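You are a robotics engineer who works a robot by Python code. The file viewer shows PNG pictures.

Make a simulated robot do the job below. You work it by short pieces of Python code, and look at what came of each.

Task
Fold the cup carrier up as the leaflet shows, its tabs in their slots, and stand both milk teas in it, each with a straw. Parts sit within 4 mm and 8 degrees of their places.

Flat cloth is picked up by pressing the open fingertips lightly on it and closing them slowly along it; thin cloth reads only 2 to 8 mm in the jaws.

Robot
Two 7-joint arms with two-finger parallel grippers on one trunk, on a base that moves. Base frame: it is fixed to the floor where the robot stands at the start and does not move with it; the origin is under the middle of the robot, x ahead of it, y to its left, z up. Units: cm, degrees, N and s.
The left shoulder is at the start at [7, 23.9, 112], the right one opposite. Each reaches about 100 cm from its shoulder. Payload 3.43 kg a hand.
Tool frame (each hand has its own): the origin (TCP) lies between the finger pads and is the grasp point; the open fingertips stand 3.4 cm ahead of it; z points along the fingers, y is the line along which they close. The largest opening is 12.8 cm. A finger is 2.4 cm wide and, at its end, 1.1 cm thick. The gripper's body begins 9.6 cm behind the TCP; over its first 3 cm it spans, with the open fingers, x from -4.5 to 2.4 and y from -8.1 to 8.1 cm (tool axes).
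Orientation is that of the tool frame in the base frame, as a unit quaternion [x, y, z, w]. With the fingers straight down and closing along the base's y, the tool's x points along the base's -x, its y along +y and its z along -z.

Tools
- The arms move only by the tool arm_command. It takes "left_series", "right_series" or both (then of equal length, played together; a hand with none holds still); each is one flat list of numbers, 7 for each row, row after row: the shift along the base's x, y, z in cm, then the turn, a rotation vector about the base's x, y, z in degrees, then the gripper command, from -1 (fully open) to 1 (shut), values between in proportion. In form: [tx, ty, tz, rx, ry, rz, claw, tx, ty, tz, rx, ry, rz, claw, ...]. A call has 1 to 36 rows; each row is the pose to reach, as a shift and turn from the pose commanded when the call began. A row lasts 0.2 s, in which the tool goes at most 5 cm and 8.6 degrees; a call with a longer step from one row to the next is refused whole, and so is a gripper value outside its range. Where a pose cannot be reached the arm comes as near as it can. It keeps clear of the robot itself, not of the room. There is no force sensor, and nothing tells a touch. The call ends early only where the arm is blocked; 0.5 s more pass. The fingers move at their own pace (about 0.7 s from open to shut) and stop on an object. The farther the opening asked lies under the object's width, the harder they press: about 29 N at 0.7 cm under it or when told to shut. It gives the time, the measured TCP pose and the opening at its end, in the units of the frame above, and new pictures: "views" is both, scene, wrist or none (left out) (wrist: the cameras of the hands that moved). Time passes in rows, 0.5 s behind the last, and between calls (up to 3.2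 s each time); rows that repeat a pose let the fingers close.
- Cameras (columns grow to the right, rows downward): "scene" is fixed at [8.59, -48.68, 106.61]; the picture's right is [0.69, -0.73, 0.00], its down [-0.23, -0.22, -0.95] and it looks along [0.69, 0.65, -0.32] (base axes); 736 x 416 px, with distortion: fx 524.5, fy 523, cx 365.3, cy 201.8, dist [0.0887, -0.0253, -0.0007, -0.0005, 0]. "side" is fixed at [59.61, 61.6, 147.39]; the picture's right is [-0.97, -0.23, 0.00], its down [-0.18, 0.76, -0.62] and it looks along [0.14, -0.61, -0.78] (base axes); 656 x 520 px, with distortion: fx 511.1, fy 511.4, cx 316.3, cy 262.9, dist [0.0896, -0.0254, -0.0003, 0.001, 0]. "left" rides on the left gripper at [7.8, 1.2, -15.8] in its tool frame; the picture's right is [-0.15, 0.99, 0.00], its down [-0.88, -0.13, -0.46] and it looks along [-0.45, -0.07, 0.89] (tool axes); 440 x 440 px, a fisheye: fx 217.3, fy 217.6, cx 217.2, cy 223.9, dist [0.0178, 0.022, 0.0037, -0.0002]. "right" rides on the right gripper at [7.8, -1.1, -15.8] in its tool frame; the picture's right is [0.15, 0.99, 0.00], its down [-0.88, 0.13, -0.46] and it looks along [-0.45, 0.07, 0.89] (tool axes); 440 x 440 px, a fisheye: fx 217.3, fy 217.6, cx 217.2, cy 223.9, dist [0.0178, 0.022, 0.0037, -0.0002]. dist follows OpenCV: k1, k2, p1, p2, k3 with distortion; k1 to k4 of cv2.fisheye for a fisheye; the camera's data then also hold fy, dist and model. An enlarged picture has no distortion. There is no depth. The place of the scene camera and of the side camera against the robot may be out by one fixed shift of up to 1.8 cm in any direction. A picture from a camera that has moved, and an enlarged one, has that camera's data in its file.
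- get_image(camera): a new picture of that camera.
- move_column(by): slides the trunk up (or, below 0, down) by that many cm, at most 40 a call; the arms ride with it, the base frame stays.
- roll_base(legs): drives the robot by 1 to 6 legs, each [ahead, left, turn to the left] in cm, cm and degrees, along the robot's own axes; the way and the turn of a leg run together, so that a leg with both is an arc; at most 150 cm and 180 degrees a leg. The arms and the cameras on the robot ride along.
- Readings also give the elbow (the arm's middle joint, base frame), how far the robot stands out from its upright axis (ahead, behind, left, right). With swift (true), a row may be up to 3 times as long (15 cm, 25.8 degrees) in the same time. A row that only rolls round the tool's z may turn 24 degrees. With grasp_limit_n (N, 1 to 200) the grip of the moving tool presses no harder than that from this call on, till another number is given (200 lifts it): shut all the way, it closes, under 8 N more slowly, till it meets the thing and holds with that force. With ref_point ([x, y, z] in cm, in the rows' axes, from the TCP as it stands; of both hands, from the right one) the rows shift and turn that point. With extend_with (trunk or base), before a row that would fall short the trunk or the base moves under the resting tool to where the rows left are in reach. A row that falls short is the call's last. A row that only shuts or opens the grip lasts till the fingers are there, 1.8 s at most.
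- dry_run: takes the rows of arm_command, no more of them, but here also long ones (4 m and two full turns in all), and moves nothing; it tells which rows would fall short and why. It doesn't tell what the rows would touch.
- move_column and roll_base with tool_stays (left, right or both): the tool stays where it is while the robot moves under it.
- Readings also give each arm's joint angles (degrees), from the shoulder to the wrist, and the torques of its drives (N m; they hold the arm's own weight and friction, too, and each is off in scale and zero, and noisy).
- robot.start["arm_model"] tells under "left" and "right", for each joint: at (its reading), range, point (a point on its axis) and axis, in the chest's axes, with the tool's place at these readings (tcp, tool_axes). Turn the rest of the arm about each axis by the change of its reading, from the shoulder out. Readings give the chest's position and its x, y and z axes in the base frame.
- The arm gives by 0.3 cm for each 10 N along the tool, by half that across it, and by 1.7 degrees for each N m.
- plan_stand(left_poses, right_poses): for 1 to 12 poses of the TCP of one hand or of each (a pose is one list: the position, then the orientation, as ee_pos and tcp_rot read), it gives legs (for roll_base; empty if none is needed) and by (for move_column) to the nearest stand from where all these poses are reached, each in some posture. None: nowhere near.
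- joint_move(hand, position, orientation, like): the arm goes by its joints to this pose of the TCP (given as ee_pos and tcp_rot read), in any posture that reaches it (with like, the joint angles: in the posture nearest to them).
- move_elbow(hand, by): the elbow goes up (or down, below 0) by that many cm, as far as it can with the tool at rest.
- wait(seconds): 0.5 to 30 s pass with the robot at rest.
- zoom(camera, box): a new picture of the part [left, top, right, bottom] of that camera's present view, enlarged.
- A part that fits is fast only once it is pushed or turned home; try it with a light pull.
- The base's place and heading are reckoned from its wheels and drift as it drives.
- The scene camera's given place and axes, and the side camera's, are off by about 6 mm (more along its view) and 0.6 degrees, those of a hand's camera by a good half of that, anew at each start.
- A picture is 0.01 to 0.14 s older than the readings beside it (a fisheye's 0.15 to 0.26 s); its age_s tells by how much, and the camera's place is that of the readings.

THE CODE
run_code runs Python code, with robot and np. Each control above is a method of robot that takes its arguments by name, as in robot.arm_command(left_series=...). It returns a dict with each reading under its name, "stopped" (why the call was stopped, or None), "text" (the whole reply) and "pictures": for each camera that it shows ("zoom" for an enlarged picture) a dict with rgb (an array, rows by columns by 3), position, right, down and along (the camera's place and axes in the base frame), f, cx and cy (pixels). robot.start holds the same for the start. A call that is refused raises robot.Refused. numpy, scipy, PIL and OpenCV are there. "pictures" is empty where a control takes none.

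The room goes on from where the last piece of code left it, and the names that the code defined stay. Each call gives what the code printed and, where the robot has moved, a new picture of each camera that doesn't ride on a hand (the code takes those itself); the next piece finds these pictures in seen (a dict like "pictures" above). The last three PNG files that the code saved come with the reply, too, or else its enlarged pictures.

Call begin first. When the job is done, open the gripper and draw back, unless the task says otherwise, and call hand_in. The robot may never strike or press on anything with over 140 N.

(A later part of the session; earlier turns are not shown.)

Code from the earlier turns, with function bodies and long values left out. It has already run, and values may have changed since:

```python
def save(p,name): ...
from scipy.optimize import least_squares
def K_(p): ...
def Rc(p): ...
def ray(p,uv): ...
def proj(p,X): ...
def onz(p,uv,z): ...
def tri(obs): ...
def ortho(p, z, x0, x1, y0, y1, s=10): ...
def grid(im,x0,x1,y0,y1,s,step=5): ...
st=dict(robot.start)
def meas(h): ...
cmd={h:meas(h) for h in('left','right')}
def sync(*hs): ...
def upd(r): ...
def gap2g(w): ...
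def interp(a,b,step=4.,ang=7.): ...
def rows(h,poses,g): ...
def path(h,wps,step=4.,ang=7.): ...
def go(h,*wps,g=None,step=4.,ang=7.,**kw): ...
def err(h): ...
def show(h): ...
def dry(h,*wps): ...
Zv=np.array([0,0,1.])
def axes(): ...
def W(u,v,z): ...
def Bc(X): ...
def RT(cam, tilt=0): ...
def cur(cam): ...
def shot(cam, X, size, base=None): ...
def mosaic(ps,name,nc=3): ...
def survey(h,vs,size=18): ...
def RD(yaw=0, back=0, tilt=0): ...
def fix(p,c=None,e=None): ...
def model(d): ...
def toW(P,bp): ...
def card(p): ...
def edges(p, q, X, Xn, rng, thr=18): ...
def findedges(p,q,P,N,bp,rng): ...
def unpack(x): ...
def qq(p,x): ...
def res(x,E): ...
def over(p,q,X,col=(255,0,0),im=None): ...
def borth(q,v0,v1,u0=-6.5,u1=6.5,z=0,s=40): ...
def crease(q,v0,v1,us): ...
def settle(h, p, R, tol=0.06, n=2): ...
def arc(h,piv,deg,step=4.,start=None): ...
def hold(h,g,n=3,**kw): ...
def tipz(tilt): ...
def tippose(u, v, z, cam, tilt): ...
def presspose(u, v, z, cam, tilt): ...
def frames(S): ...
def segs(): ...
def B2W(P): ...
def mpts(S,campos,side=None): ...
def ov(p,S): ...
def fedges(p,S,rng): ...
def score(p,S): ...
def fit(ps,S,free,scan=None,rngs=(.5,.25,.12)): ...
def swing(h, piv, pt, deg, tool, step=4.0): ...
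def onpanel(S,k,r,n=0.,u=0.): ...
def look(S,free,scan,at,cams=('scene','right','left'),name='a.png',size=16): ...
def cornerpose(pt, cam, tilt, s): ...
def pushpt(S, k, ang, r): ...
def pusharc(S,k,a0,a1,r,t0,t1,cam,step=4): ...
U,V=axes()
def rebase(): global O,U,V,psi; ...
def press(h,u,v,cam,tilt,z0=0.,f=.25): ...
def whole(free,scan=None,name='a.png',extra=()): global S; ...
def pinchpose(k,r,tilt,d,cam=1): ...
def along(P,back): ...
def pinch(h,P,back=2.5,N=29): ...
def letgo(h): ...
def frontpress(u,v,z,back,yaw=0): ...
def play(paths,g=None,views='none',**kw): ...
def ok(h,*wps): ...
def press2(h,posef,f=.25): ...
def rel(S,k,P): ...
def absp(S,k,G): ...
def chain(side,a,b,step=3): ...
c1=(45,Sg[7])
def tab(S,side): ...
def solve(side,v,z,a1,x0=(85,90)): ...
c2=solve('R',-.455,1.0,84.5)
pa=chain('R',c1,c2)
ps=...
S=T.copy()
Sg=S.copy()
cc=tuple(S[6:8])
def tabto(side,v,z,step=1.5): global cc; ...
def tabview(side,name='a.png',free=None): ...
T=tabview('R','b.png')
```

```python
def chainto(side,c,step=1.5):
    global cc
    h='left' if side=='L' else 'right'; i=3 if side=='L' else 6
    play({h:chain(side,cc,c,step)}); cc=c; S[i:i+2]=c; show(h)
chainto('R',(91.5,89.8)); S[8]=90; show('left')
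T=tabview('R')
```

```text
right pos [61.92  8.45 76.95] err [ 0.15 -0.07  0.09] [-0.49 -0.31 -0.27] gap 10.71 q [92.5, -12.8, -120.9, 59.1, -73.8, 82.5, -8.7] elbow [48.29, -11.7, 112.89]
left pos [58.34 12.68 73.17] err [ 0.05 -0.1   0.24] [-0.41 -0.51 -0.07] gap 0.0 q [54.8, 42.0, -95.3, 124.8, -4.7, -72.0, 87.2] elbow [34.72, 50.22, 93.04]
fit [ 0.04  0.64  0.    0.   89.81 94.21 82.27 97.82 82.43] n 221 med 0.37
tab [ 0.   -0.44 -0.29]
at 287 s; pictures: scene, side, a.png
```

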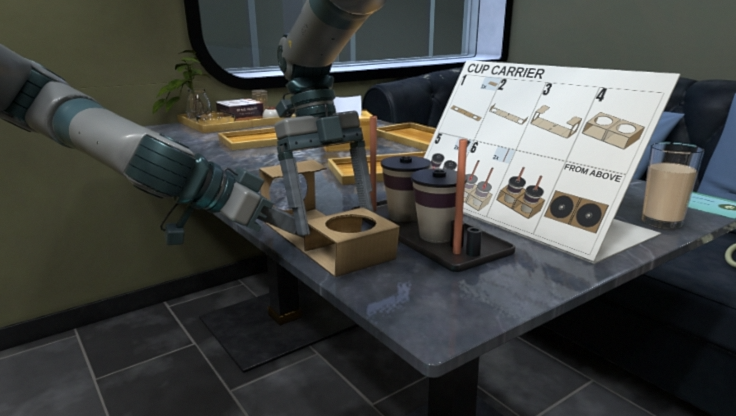

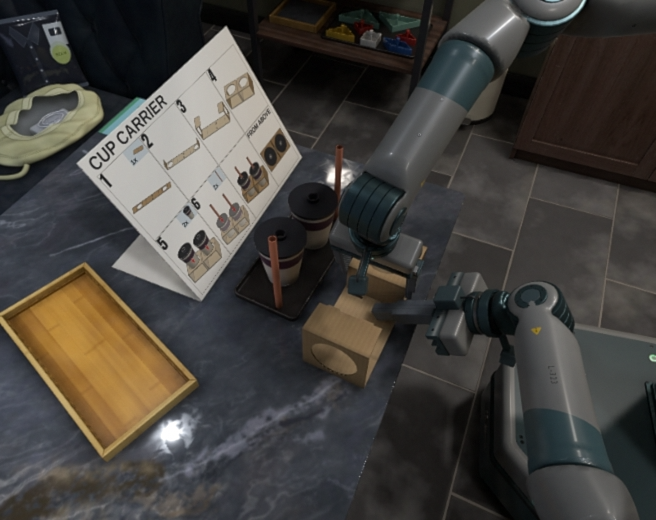

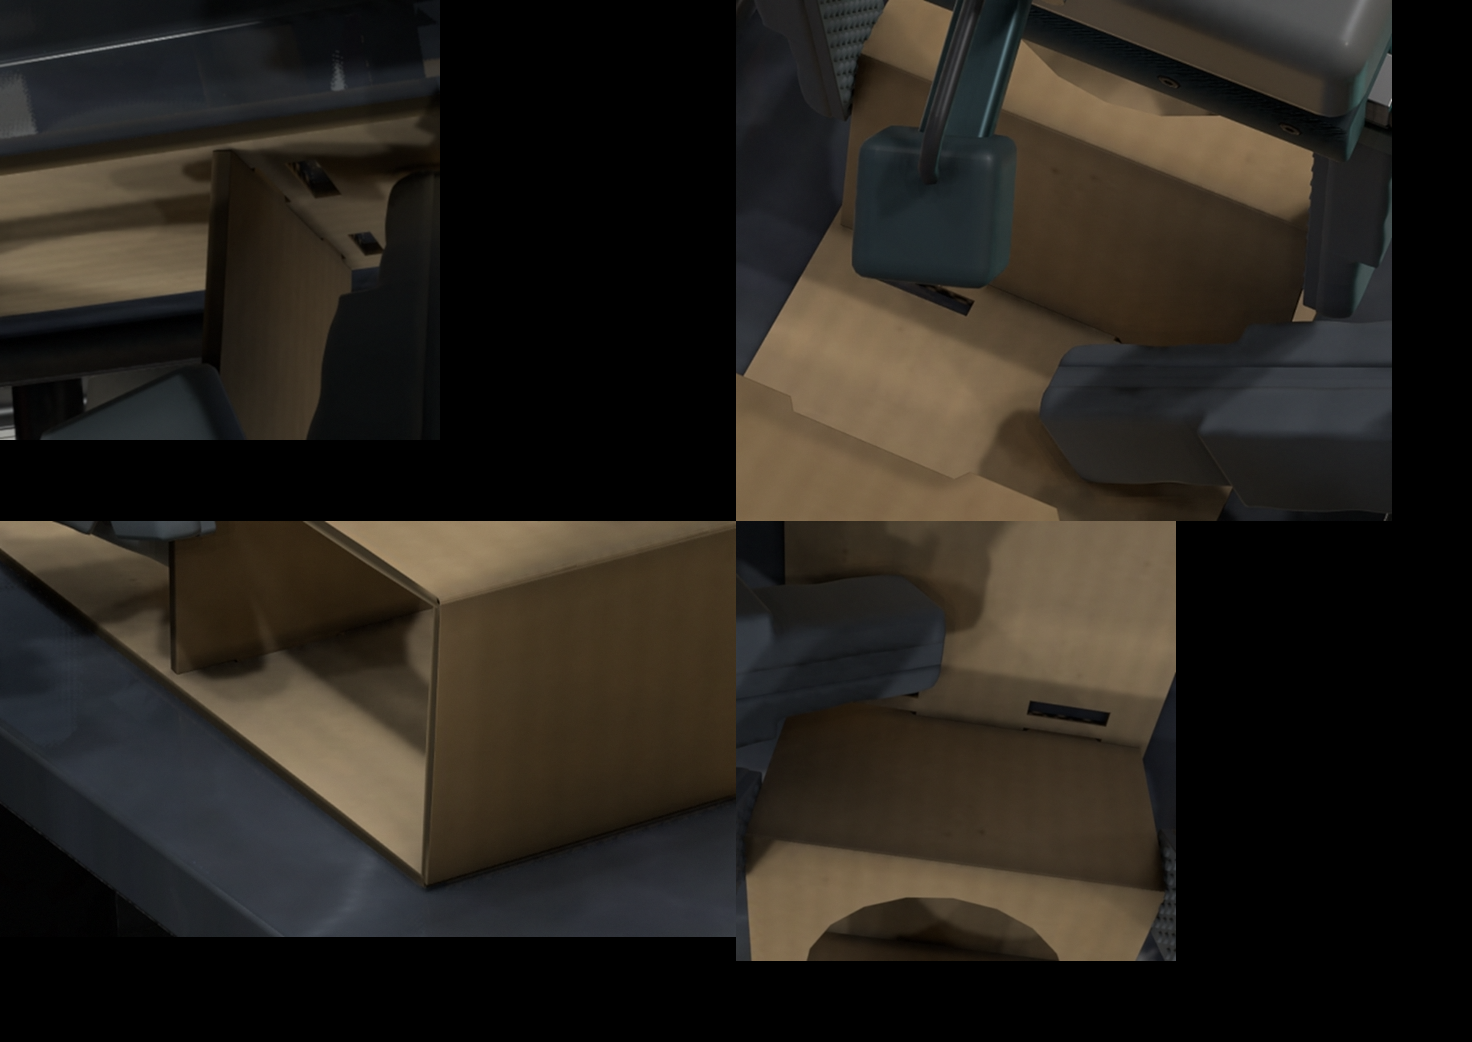

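```python
S=T.copy(); rebase()
letgo('right')
ps=[shot('scene',W(0,-5,3),16),shot('side',W(0,-4,3),18),shot('left',W(-3,-5,3),16),shot('right',W(0,-3,3),18)]
T=fit(ps[:2],S,[0,1,6,7,8],{6:np.arange(40,95,2)}); print(tab(T,'R')); mosaic([ov(p,T) for p in ps],'a.png',2)
```

```text
fit [-0.01  0.04  0.    0.   89.81 94.21 82.49 97.51 81.75] n 215 med 0.35
[-0.01 -0.3  -0.26]
at 289 s; pictures: scene, side, a.png
```

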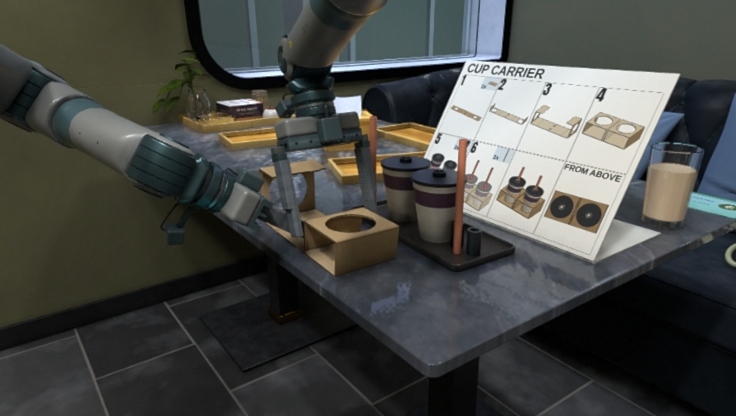

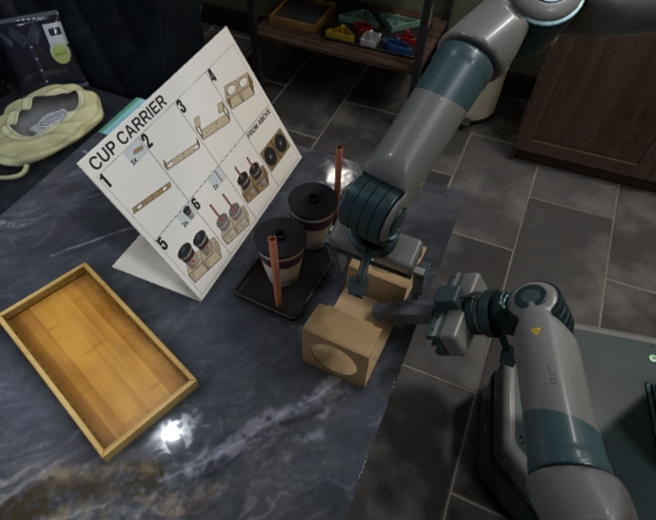

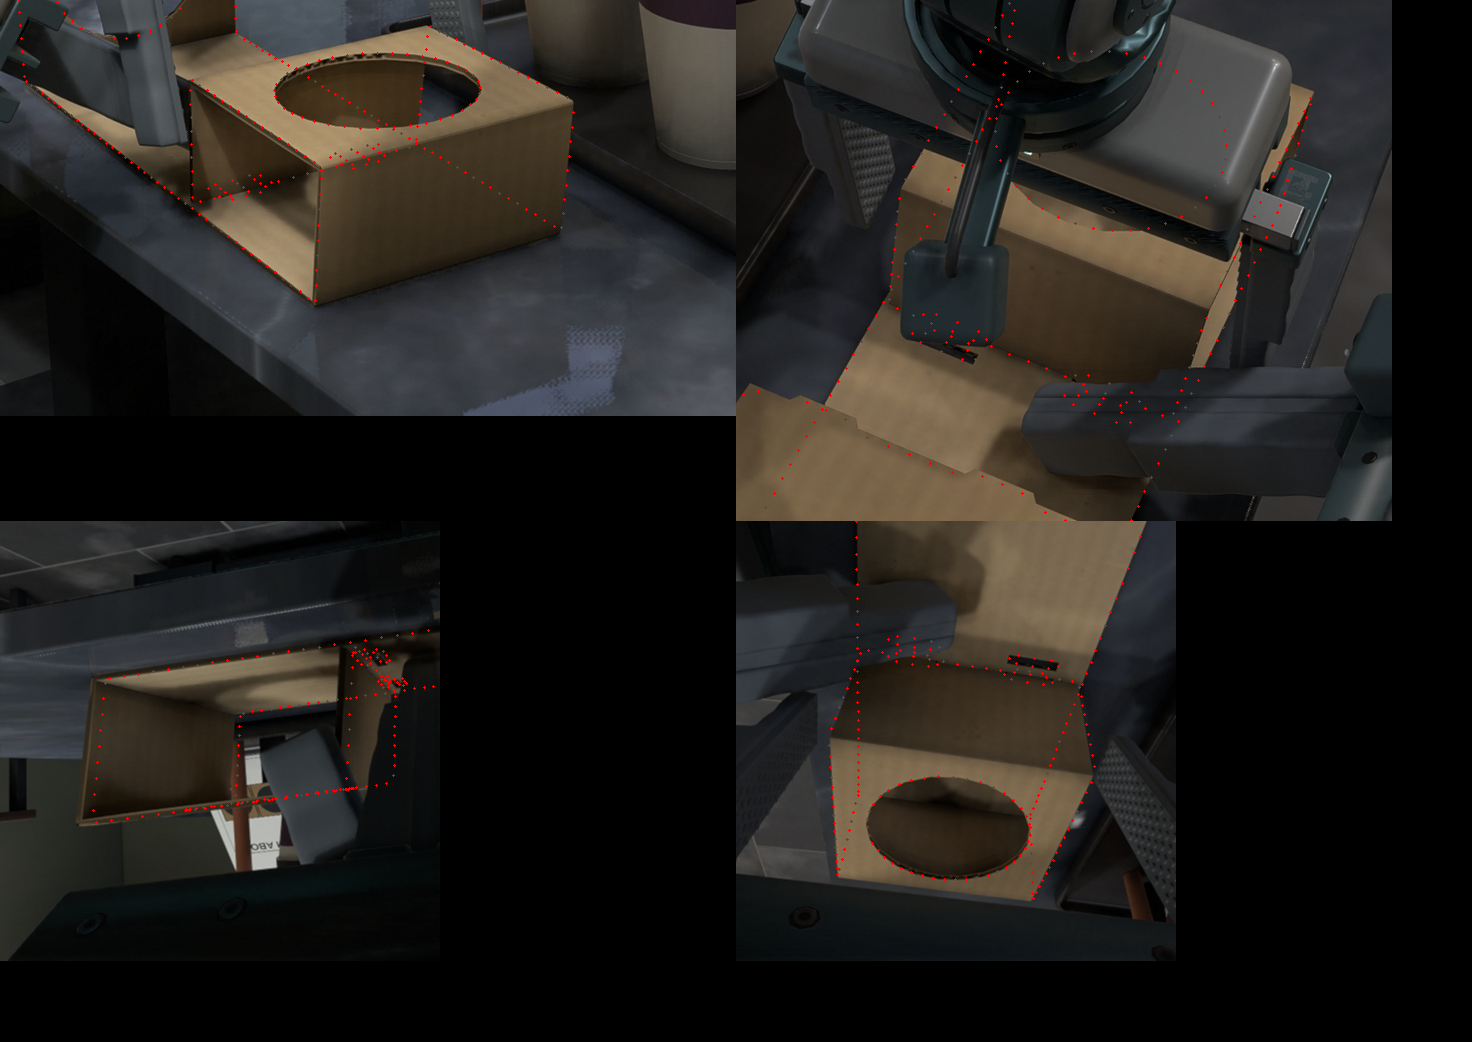

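```python
S=T.copy(); rebase()
go('right',along(cmd['right'],7),step=2)
go('left',(cmd['left'][0]+1.5*Zv,cmd['left'][1]),step=1); sync('left')
go('left',frontpress(-1,6,1.5,55))
pa=pusharc(S,'R0',65,100,4.6,25,25,1)
ok('right',(W(0,-12,13),RT(1,-10)),(pa[0][0]-2*V+4*Zv,pa[0][1]),pa[0],pa[-1])
go('right',(W(0,-12,13),RT(1,-10)),(pa[0][0]-2*V+4*Zv,pa[0][1])); go('right',pa[0],g=gap2g(4.5),step=1.5); sync('right')
def boxlook(side,name='a.png',cams=('scene','side'),scan=None,extra=[]):
    s=1 if side=='L' else -1; i=3 if side=='L' else 6
    ps=[shot(c,W(0,s*4,3),16 if c=='scene' else 20) for c in cams]
    T=fit(ps,S,[0,1,2,i,i+1,i+2]+extra,scan); print('tab',tab(T,side)-[T[0],T[1],0])
    if name: mosaic([ov(p,T) for p in ps],name,2)
    return T
T=boxlook('R'); S=T.copy(); rebase()
press2('left',lambda z:frontpress(-1,6,z,55),f=.45); show('left')
play({'right':pusharc(S,'R0',68,92,4.6,25,25,1,step=2)}); show('right')
T=boxlook('R','b.png')
```

```text
fit [ 0.01  0.02 -0.03  0.   89.81 94.21 82.08 97.88 78.03] n 255 med 0.35
tab [-0.   -0.01 -0.19]
press left -0.54 [-0.04 -0.17  0.54] e0 [ 0.16 -0.01 -0.02]
left pos [60.3  15.75 73.12] err [ 0.12 -0.18  0.53] [-0.33 -0.67  0.06] gap 0.0 q [55.6, 45.6, -94.3, 122.6, -3.5, -66.0, 86.5] elbow [33.67, 52.16, 94.36]
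right pos [59.1  -3.54 77.18] err [-0.02 -0.38 -0.08] [-0.38  0.42 -0.04] gap 4.46 q [91.4, 29.0, -114.5, 104.0, -94.1, 42.0, -1.3] elbow [45.67, -41.96, 112.39]
fit [ 0.03  0.5   0.32  0.   89.81 94.21 82.15 97.86 78.39] n 255 med 0.36
tab [ 0.   -0.04 -0.21]
at 304 s; pictures: scene, side, a.png, b.png
```

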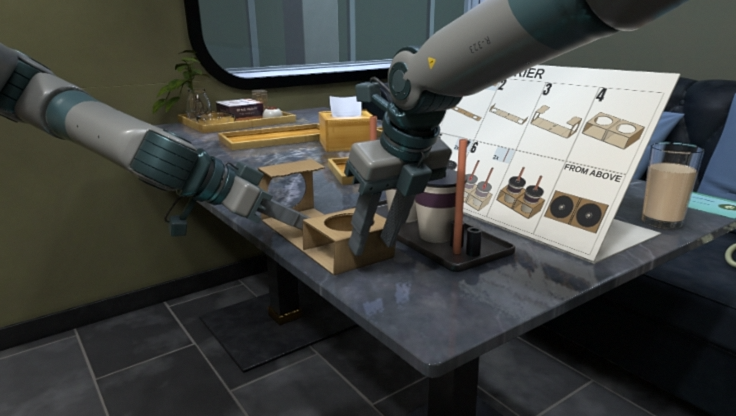

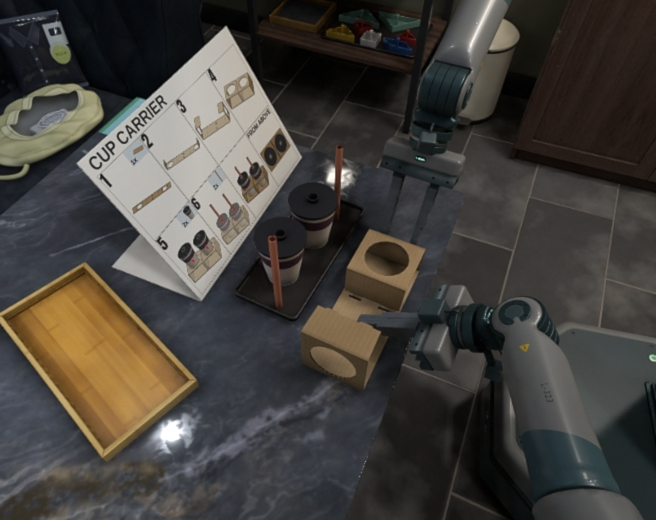

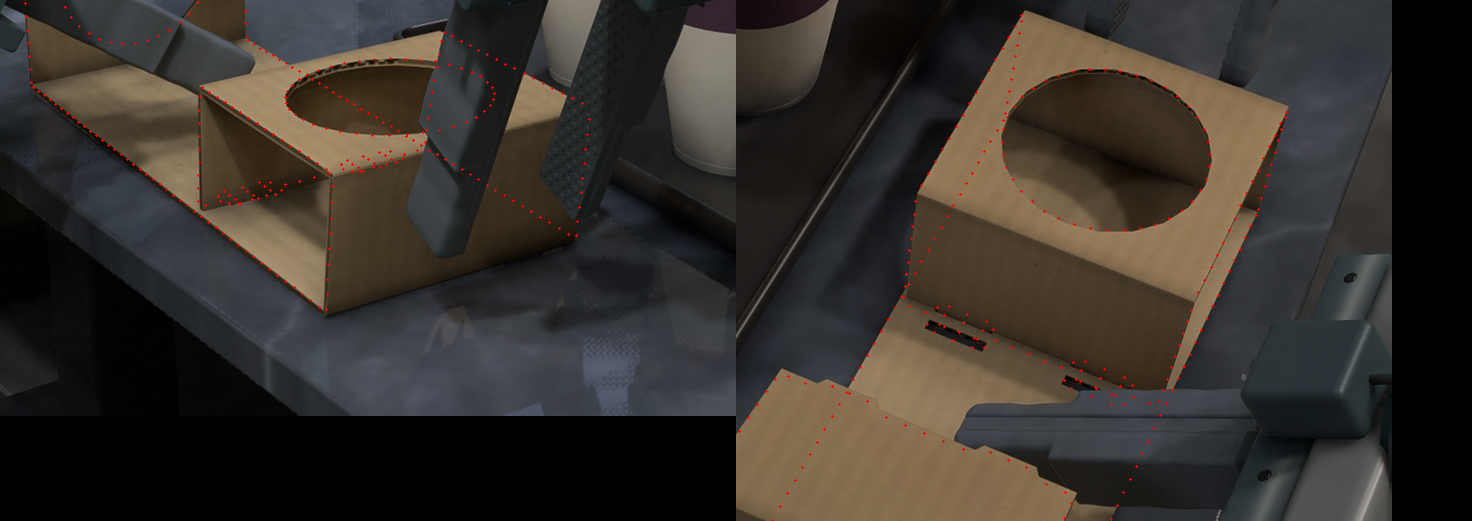

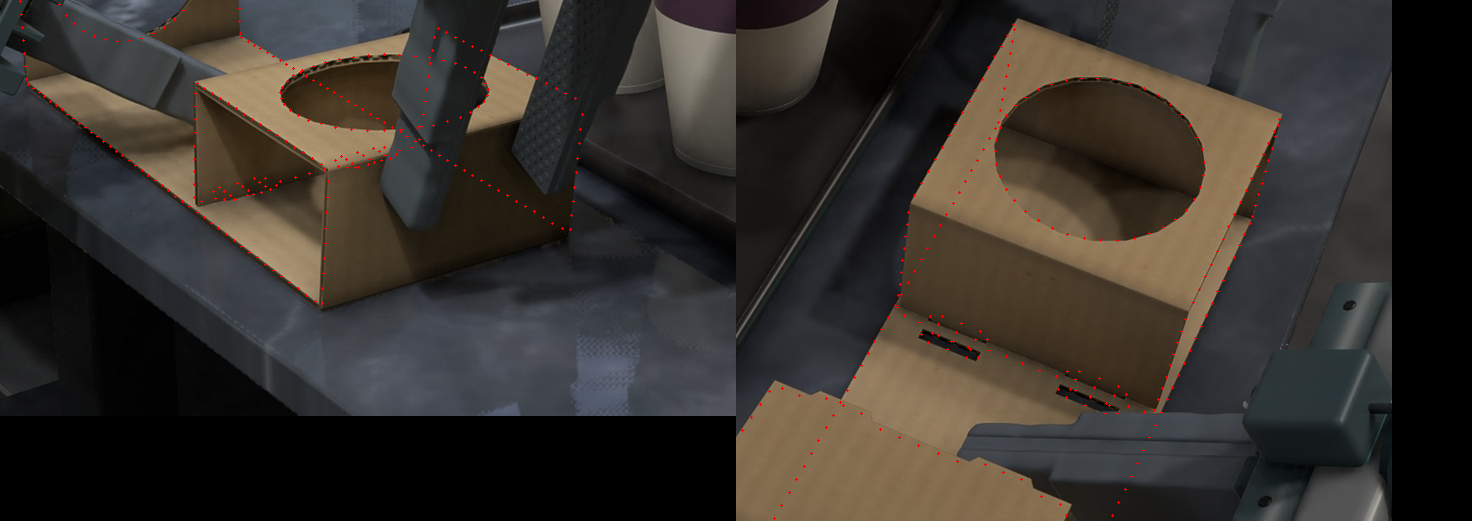

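```python
S=T.copy(); S[8]=82.2; rebase()
go('right',(cmd['right'][0]-2*V,cmd['right'][1]),step=1); sync('right')
go('left',(cmd['left'][0]+2*Zv,cmd['left'][1]),step=1); sync('left')
go('right',(cmd['right'][0]+7*Zv,cmd['right'][1]),g=gap2g(12.7))
go('left',frontpress(-1,2.9,1.5,55))
T=boxlook('R',name=None); S[:3]=T[:3]; S[6:8]=T[6:8]; rebase()
press2('left',lambda z:frontpress(-.5,2.9,z,55),f=.3)
P=pinchpose('R1',9.6,0,2.0); ok('right',along(P,4),P)
pinch('right',P,4)
Sg=S.copy(); G=rel(Sg,'R1',cmd['right']); cc=tuple(S[6:8]); print(S)
T=tabview('R')
```

```text
fit [ 0.01  0.04 -0.    0.   89.81 94.21 82.13 97.84 82.25] n 272 med 0.33
tab [-0.   -0.42 -0.27]
press left -0.18 [-0.07  0.12  0.34] e0 [-0.07 -0.14 -0.18]
right pos [61.91  8.34 77.09] err [0.04 0.06 0.02] [0.09 0.07 0.04] gap 10.74 q [93.3, -0.3, -115.4, 76.4, -80.2, 66.0, -3.1] elbow [49.98, -20.76, 114.26]
[ 0.    0.    0.    0.   89.81 94.21 82.13 97.84 82.2 ]
fit [ 0.06 -0.15  0.    0.   89.81 94.21 83.94 96.26 82.34] n 230 med 0.39
tab [ 0.   -0.28 -0.29]
at 316 s; pictures: scene, side, a.png
```

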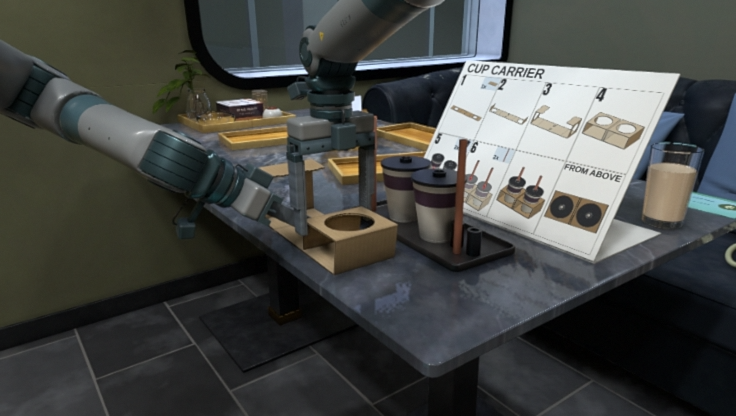

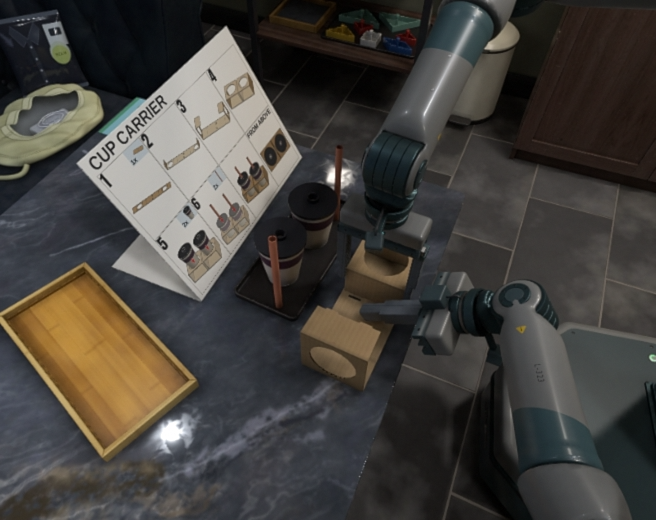

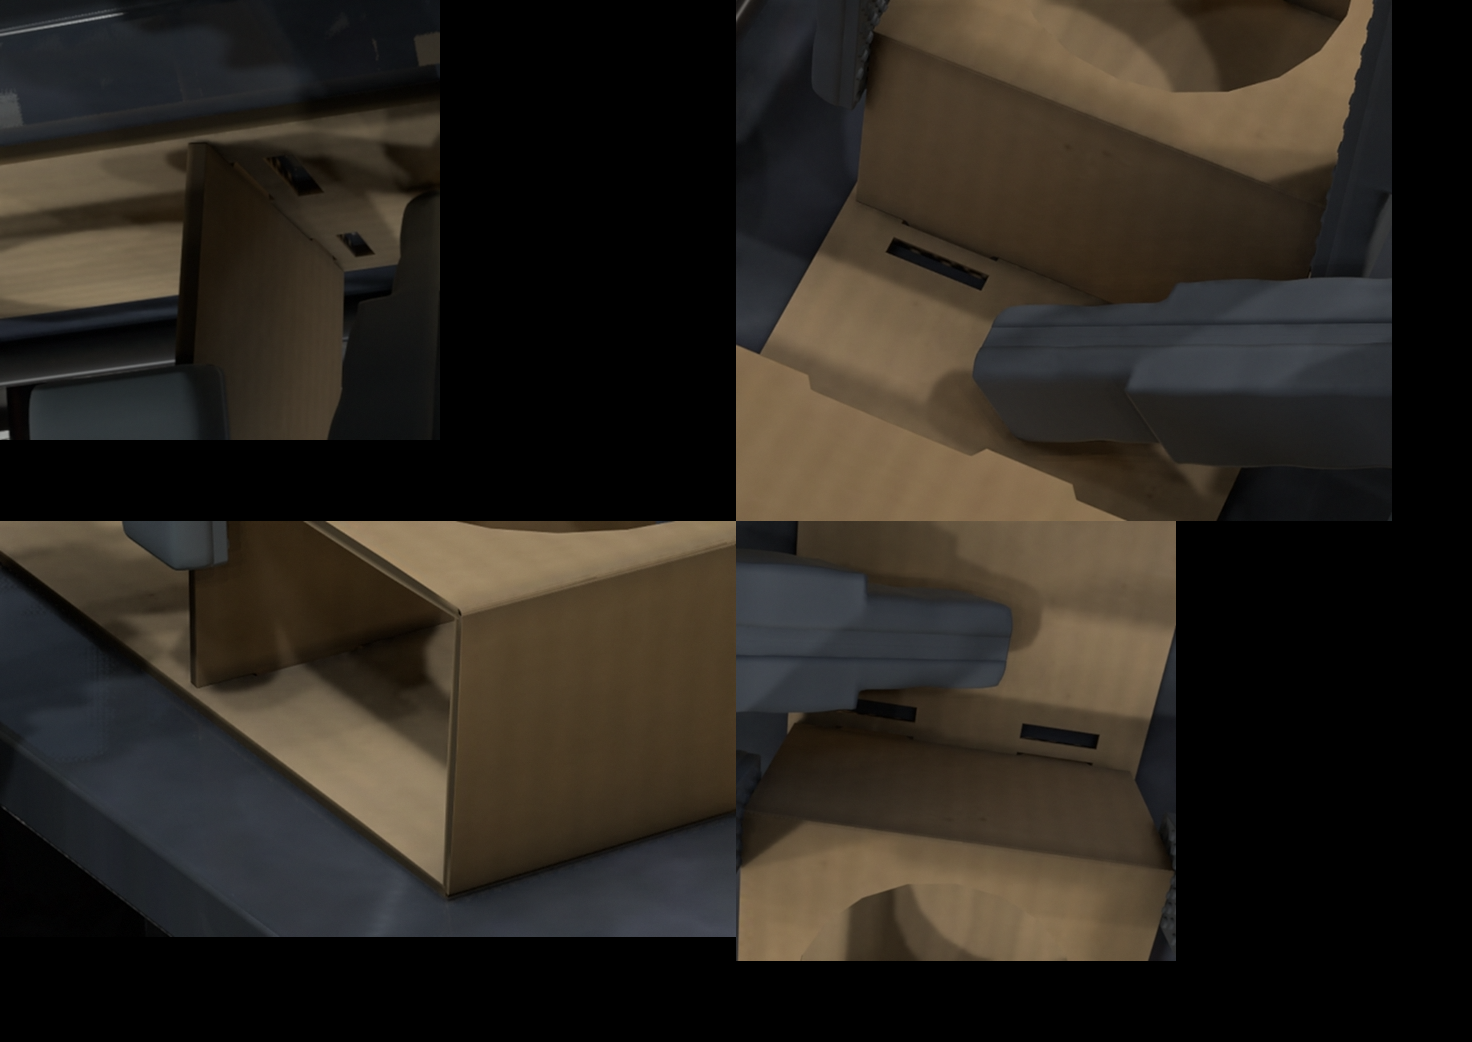

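```python
ims=[shot('left',W(-3,-.5,1),6)]
for k in range(4):
    chainto('R',(cc[0]-1.2,cc[1])); print('   left',err('left')[0],st['right_joint torques'][:4])
    ims.append(shot('left',W(-3,-.5,1),6))
mosaic(ims,'a.png',3)
```

```text
right pos [61.89  8.21 77.22] err [ 0.05  0.07 -0.03] [ 0.1  -0.04 -0.12] gap 10.74 q [93.5, 0.8, -115.1, 77.8, -80.7, 64.9, -2.6] elbow [49.75, -21.26, 114.11]
   left [-0.13  0.02  0.16] [27.64, 0.71, 7.01, -1.65]
right pos [61.78  7.88 77.51] err [-0.02 -0.11  0.08] [ 0.2  -0.07 -0.28] gap 10.74 q [93.7, 1.8, -114.9, 79.2, -81.2, 63.8, -2.0] elbow [50.06, -22.21, 114.35]
   left [-0.13  0.02  0.16] [27.5, 1.19, 7.0, -0.86]
right pos [61.7   7.79 77.68] err [-0.07 -0.05  0.07] [ 0.07  0.01 -0.53] gap 10.74 q [93.9, 2.7, -114.7, 80.5, -81.7, 62.7, -1.4] elbow [49.96, -22.99, 114.56]
   left [-0.13  0.01  0.16] [26.66, 0.54, 7.24, 0.02]
right pos [61.61  7.67 77.75] err [-0.12 -0.01 -0.03] [-0.06  0.09 -0.62] gap 10.74 q [93.9, 3.6, -114.5, 81.6, -82.1, 61.8, -1.0] elbow [50.08, -23.62, 114.33]
   left [-0.14  0.02  0.16] [27.3, 1.15, 6.88, -0.53]
at 318 s; pictures: scene, side, a.png
```

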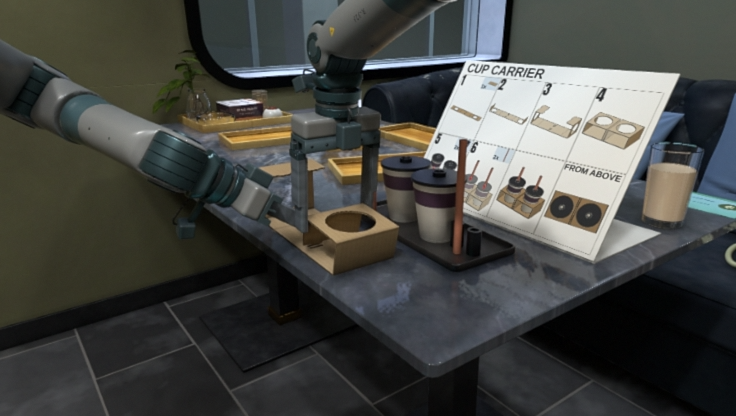

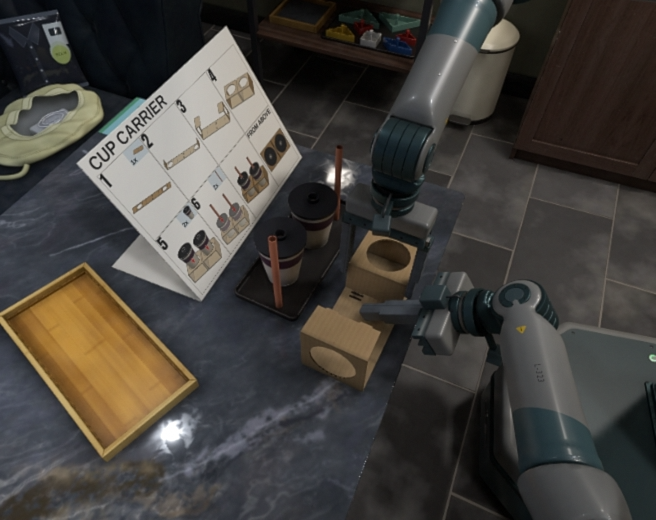

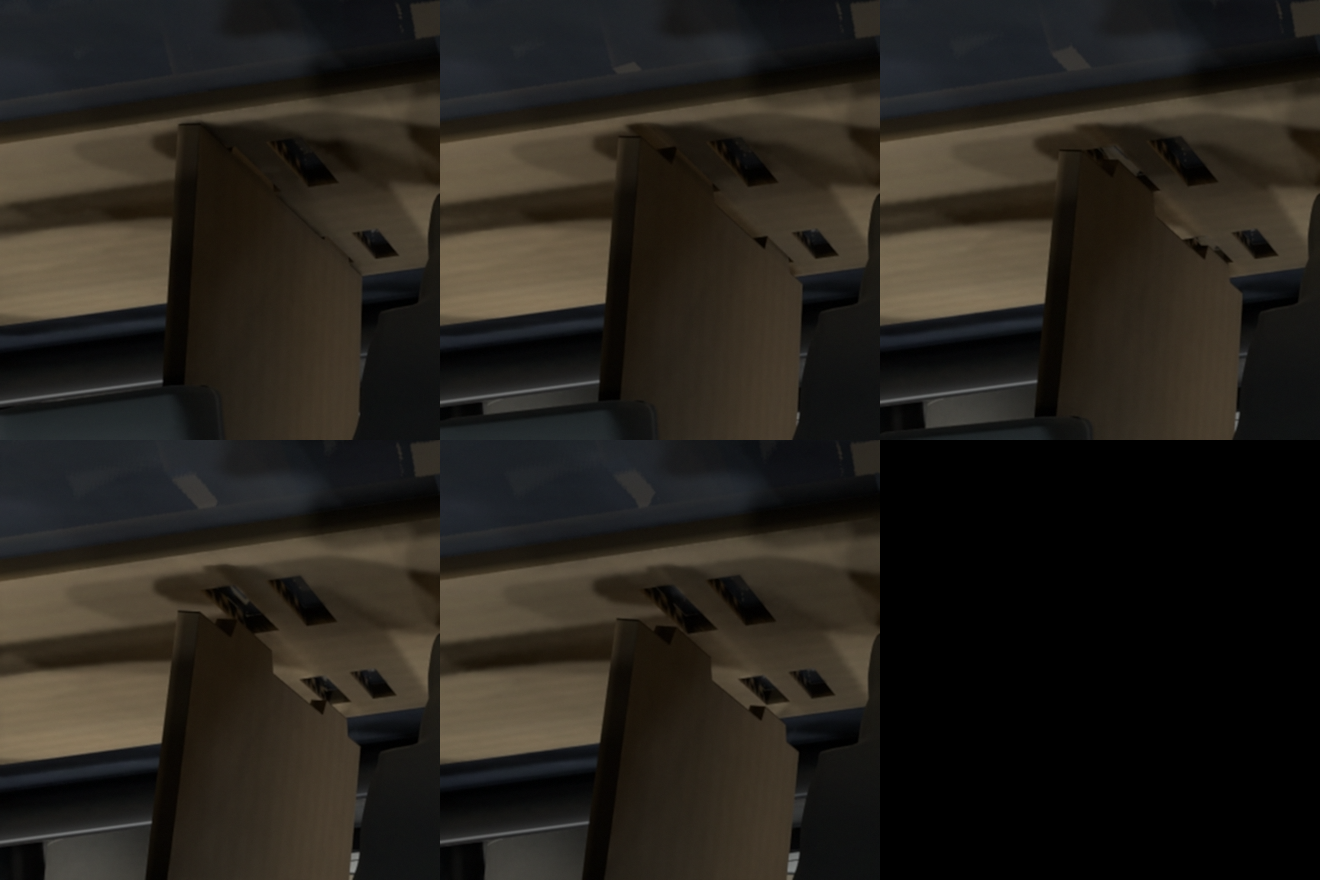

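```python
def reanchor(side,T):
    global S,Sg,G,cc
    h='left' if side=='L' else 'right'; i=3 if side=='L' else 6
    S=T.copy(); rebase(); Sg=S.copy(); G=rel(Sg,side+'1',cmd[h]); cc=tuple(S[i:i+2])
def tabfit(side,name=None,rngs=(.4,.2,.1),scan=None,cams=None):
    s=1 if side=='L' else -1; i=3 if side=='L' else 6; h='left' if side=='L' else 'right'
    ps=[shot('side',W(0,s*2,2),15),shot('scene',W(-2,s*2,2),9),shot('scene',W(0,s*5,3),16),shot(h,W(0,s*2,2),16)]
    T=fit(ps[:3],S,[0,1,i,i+1,i+2],scan,rngs=rngs); print('tab',tab(T,side)-[T[0],T[1],0])
    if name: mosaic([ov(p,T) for p in ps],name,2)
    return T
T=tabfit('R'); reanchor('R',T)
tabto('R',-1.7,.3); tabto('R',-1.7,-.22,.7)
T=tabfit('R'); 
hold('right',1,3,grasp_limit_n=10)
a=shot('left',W(-3,-1.5,2),9)
Sg_=Sg.copy(); c=solve('R',-1.7,-.22,Sg[8]+9); chainto('R',c,1.); S[8]=Sg[8]+6
hold('right',1,3,grasp_limit_n=29)
T=tabfit('R','b.png'); mosaic([a,shot('left',W(-3,-1.5,2),9)],'a.png')
```

```text
fit [-0.05 -0.04  0.    0.   89.81 94.21 77.02 98.23 82.14] n 299 med 0.6
tab [ 0.   -0.47  0.56]
cmd [ 62.65 111.43]
right pos [61.4   6.45 77.6 ] err [-0.02  0.1   0.11] [-0.01 -0.03 -0.46] gap 10.74 q [94.0, 6.0, -114.7, 84.6, -83.4, 60.2, -0.2] elbow [49.93, -25.2, 114.34]
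cmd [ 65.9  111.55]
right pos [61.48  6.83 77.34] err [-0.04  0.08  0.27] [ 0.57 -0.17 -0.37] gap 10.74 q [93.8, 3.7, -115.1, 81.8, -82.2, 62.8, -1.0] elbow [49.96, -23.86, 114.38]
fit [ -0.03  -0.     0.     0.    89.81  94.21  66.03 110.24  82.83] n 266 med 0.52
tab [ 0.   -1.65  0.  ]
right pos [61.8   7.92 77.44] err [0.04 0.12 0.27] [-0.01 -0.03 -0.44] gap 10.75 q [93.5, 1.0, -115.0, 78.3, -81.0, 65.3, -2.0] elbow [50.07, -21.76, 114.08]
fit [-0.03 -0.    0.    0.   89.81 94.21 77.88 99.82 92.42] n 265 med 0.55
tab [ 0.   -1.63  0.01]
at 327 s; pictures: scene, side, b.png, a.png
```

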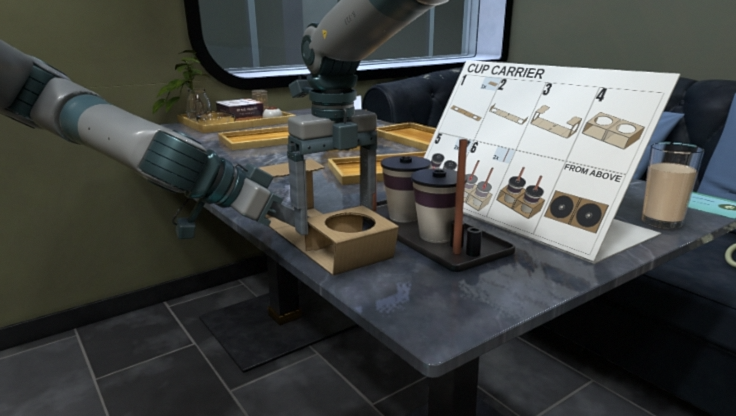

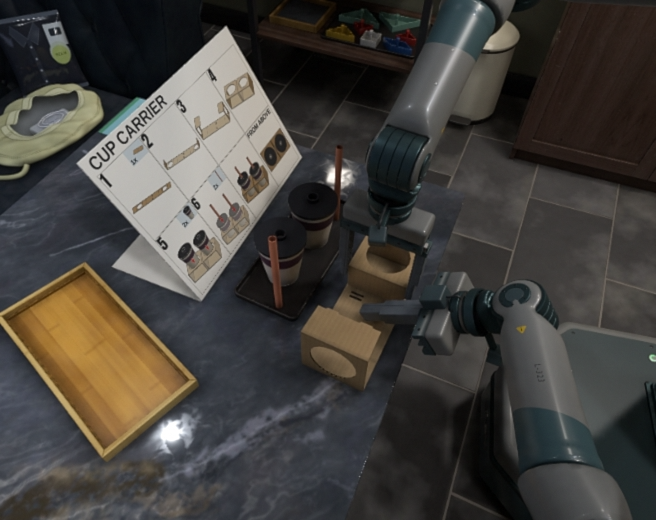

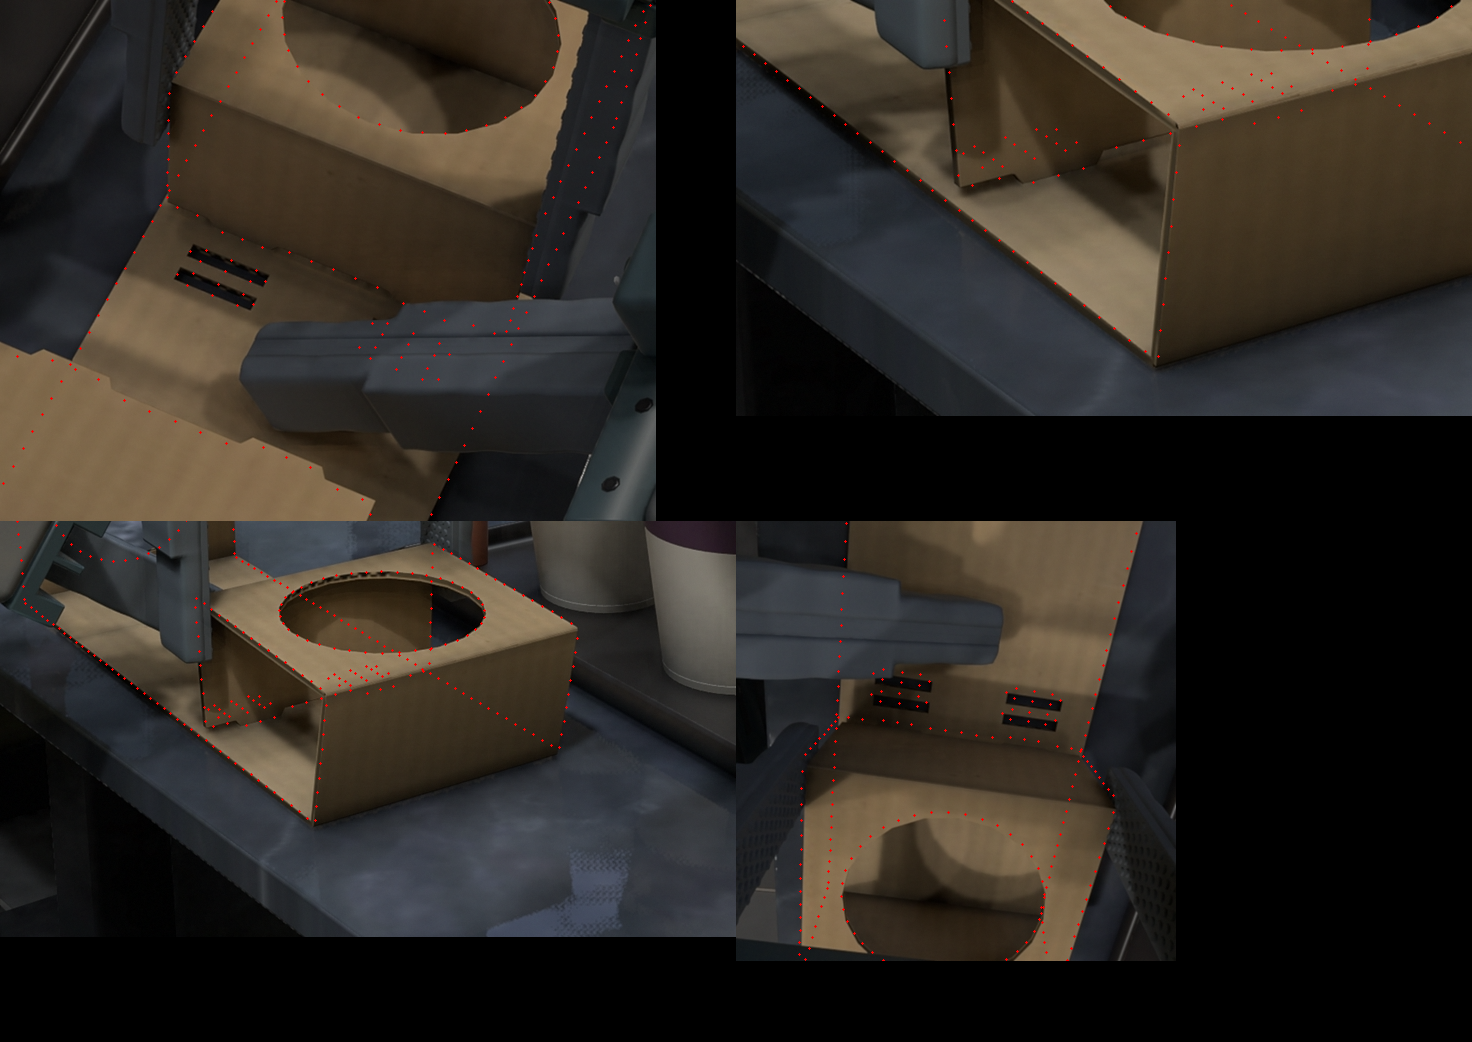

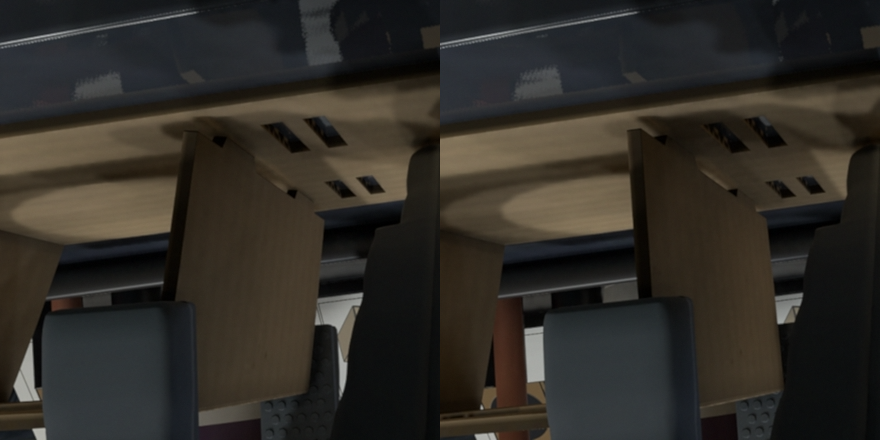

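```python
S=T.copy(); Sg[8]=T[8]
tabto('R',-1.6,.35); T=tabfit('R'); reanchor('R',T)
tabto('R',-.455,.35); T=tabfit('R','b.png'); mosaic([shot('left',W(-3,-.5,1.5),8)],'a.png')
```

```text
cmd [76.19 99.35]
right pos [61.75  7.6  77.8 ] err [ 0.03 -0.02  0.09] [ 0.07  0.04 -0.62] gap 10.73 q [95.4, 3.1, -115.6, 81.8, -80.5, 61.3, -1.1] elbow [49.71, -23.38, 114.58]
fit [-0.05 -0.01  0.    0.   89.81 94.21 77.31 98.13 91.88] n 265 med 0.66
tab [ 0.   -1.43  0.39]
cmd [88.23 88.22]
right pos [61.75  8.52 77.72] err [-0.21 -0.17  0.04] [ 0.49 -0.07 -0.05] gap 10.73 q [94.9, 1.6, -115.4, 79.5, -79.9, 62.3, -2.1] elbow [49.78, -22.3, 114.89]
fit [ 0.03  0.08  0.    0.   89.81 94.21 85.97 90.48 91.17] n 286 med 0.41
tab [ 0.   -0.61  0.34]
at 329 s; pictures: scene, side, b.png, a.png
```

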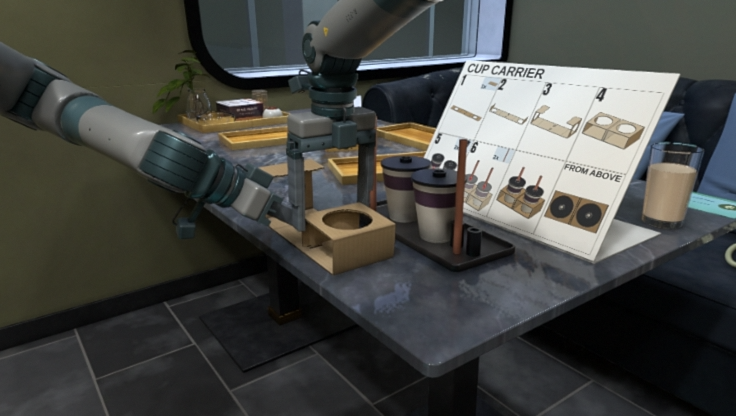

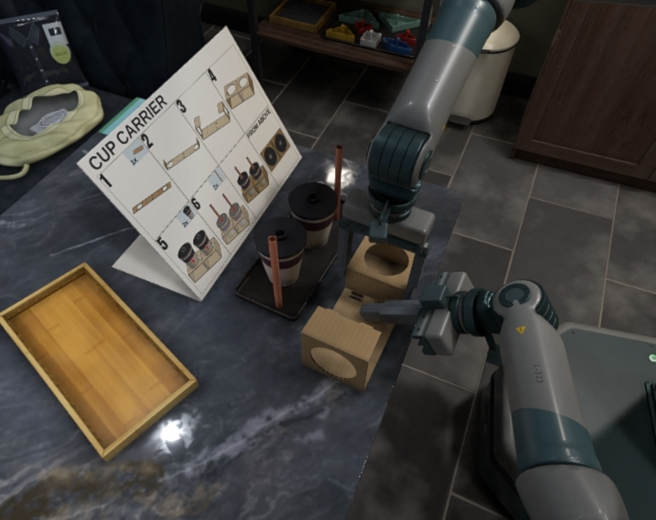

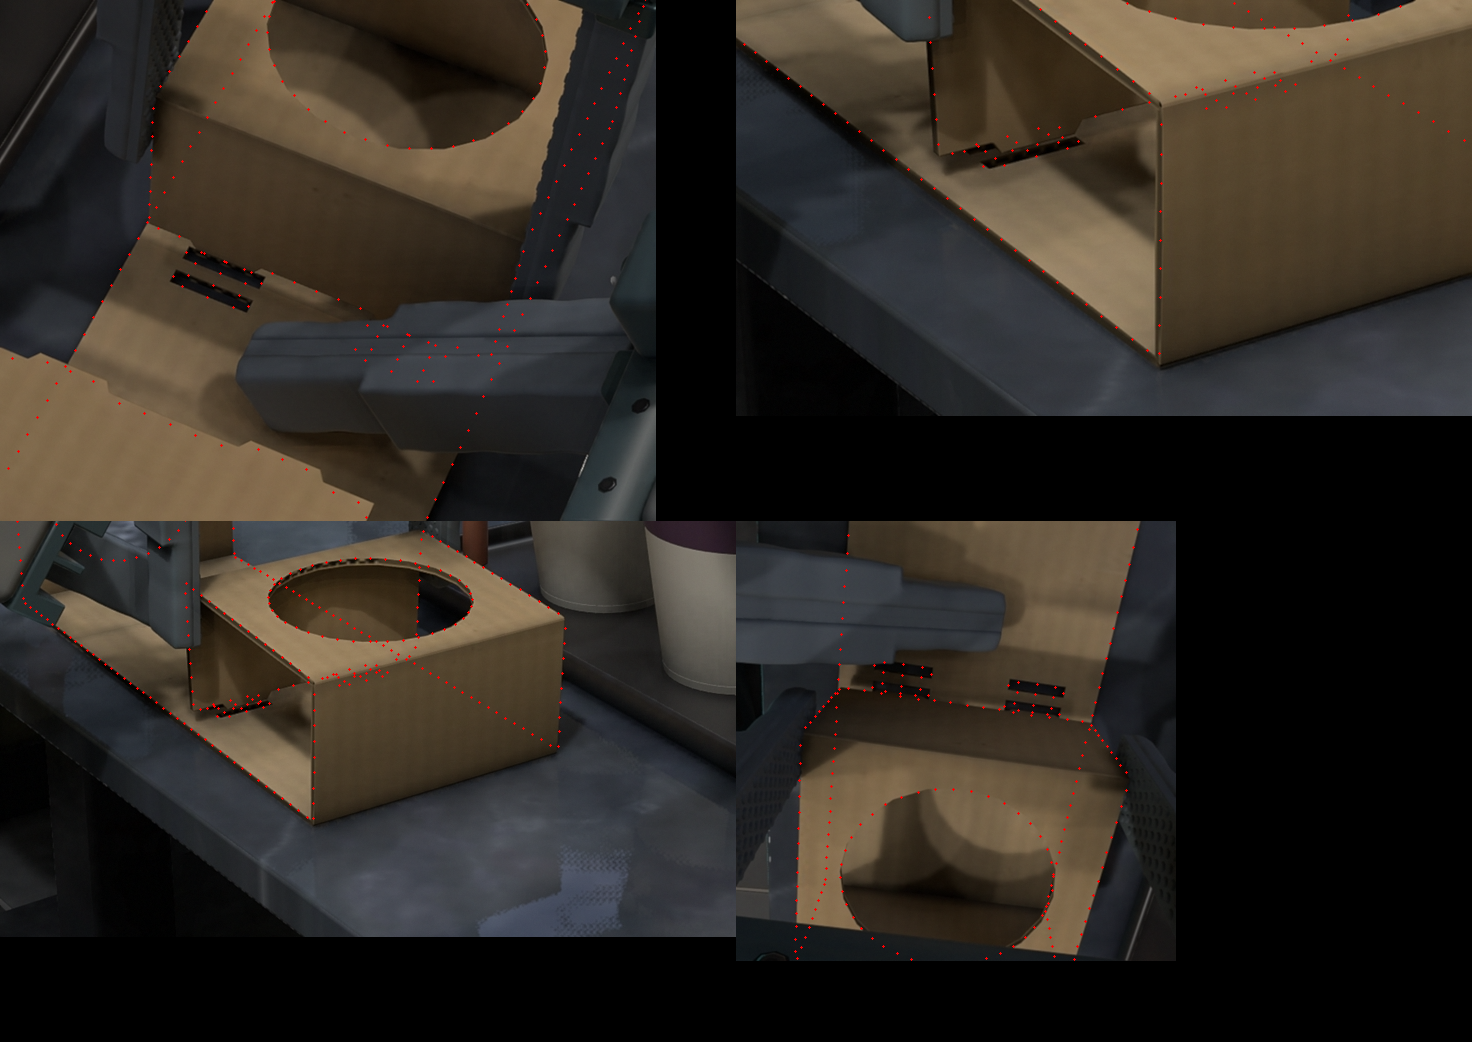

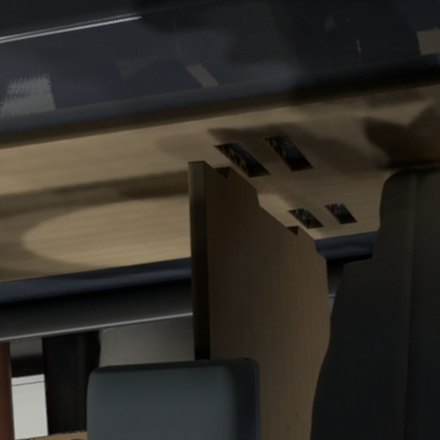

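```python
reanchor('R',T)
tabto('R',-.43,.1); T=tabfit('R'); mosaic([shot('left',W(-3,-.5,1),6),shot('right',W(0,-.5,0),11),shot('scene',W(-2,-1,1),7),shot('side',W(1,-.5,0),10)],'a.png',2)
```

```text
cmd [89.1  88.78]
right pos [61.96  9.04 77.52] err [-0.08  0.01  0.07] [ 0.38 -0.13 -0.37] gap 10.73 q [94.7, 0.0, -115.6, 77.7, -79.3, 63.8, -2.4] elbow [49.72, -20.93, 114.24]
fit [-0.07  0.03  0.    0.   89.81 94.21 89.45 88.35 91.37] n 281 med 0.41
tab [ 0.   -0.41  0.11]
at 330 s; pictures: scene, side, a.png
```

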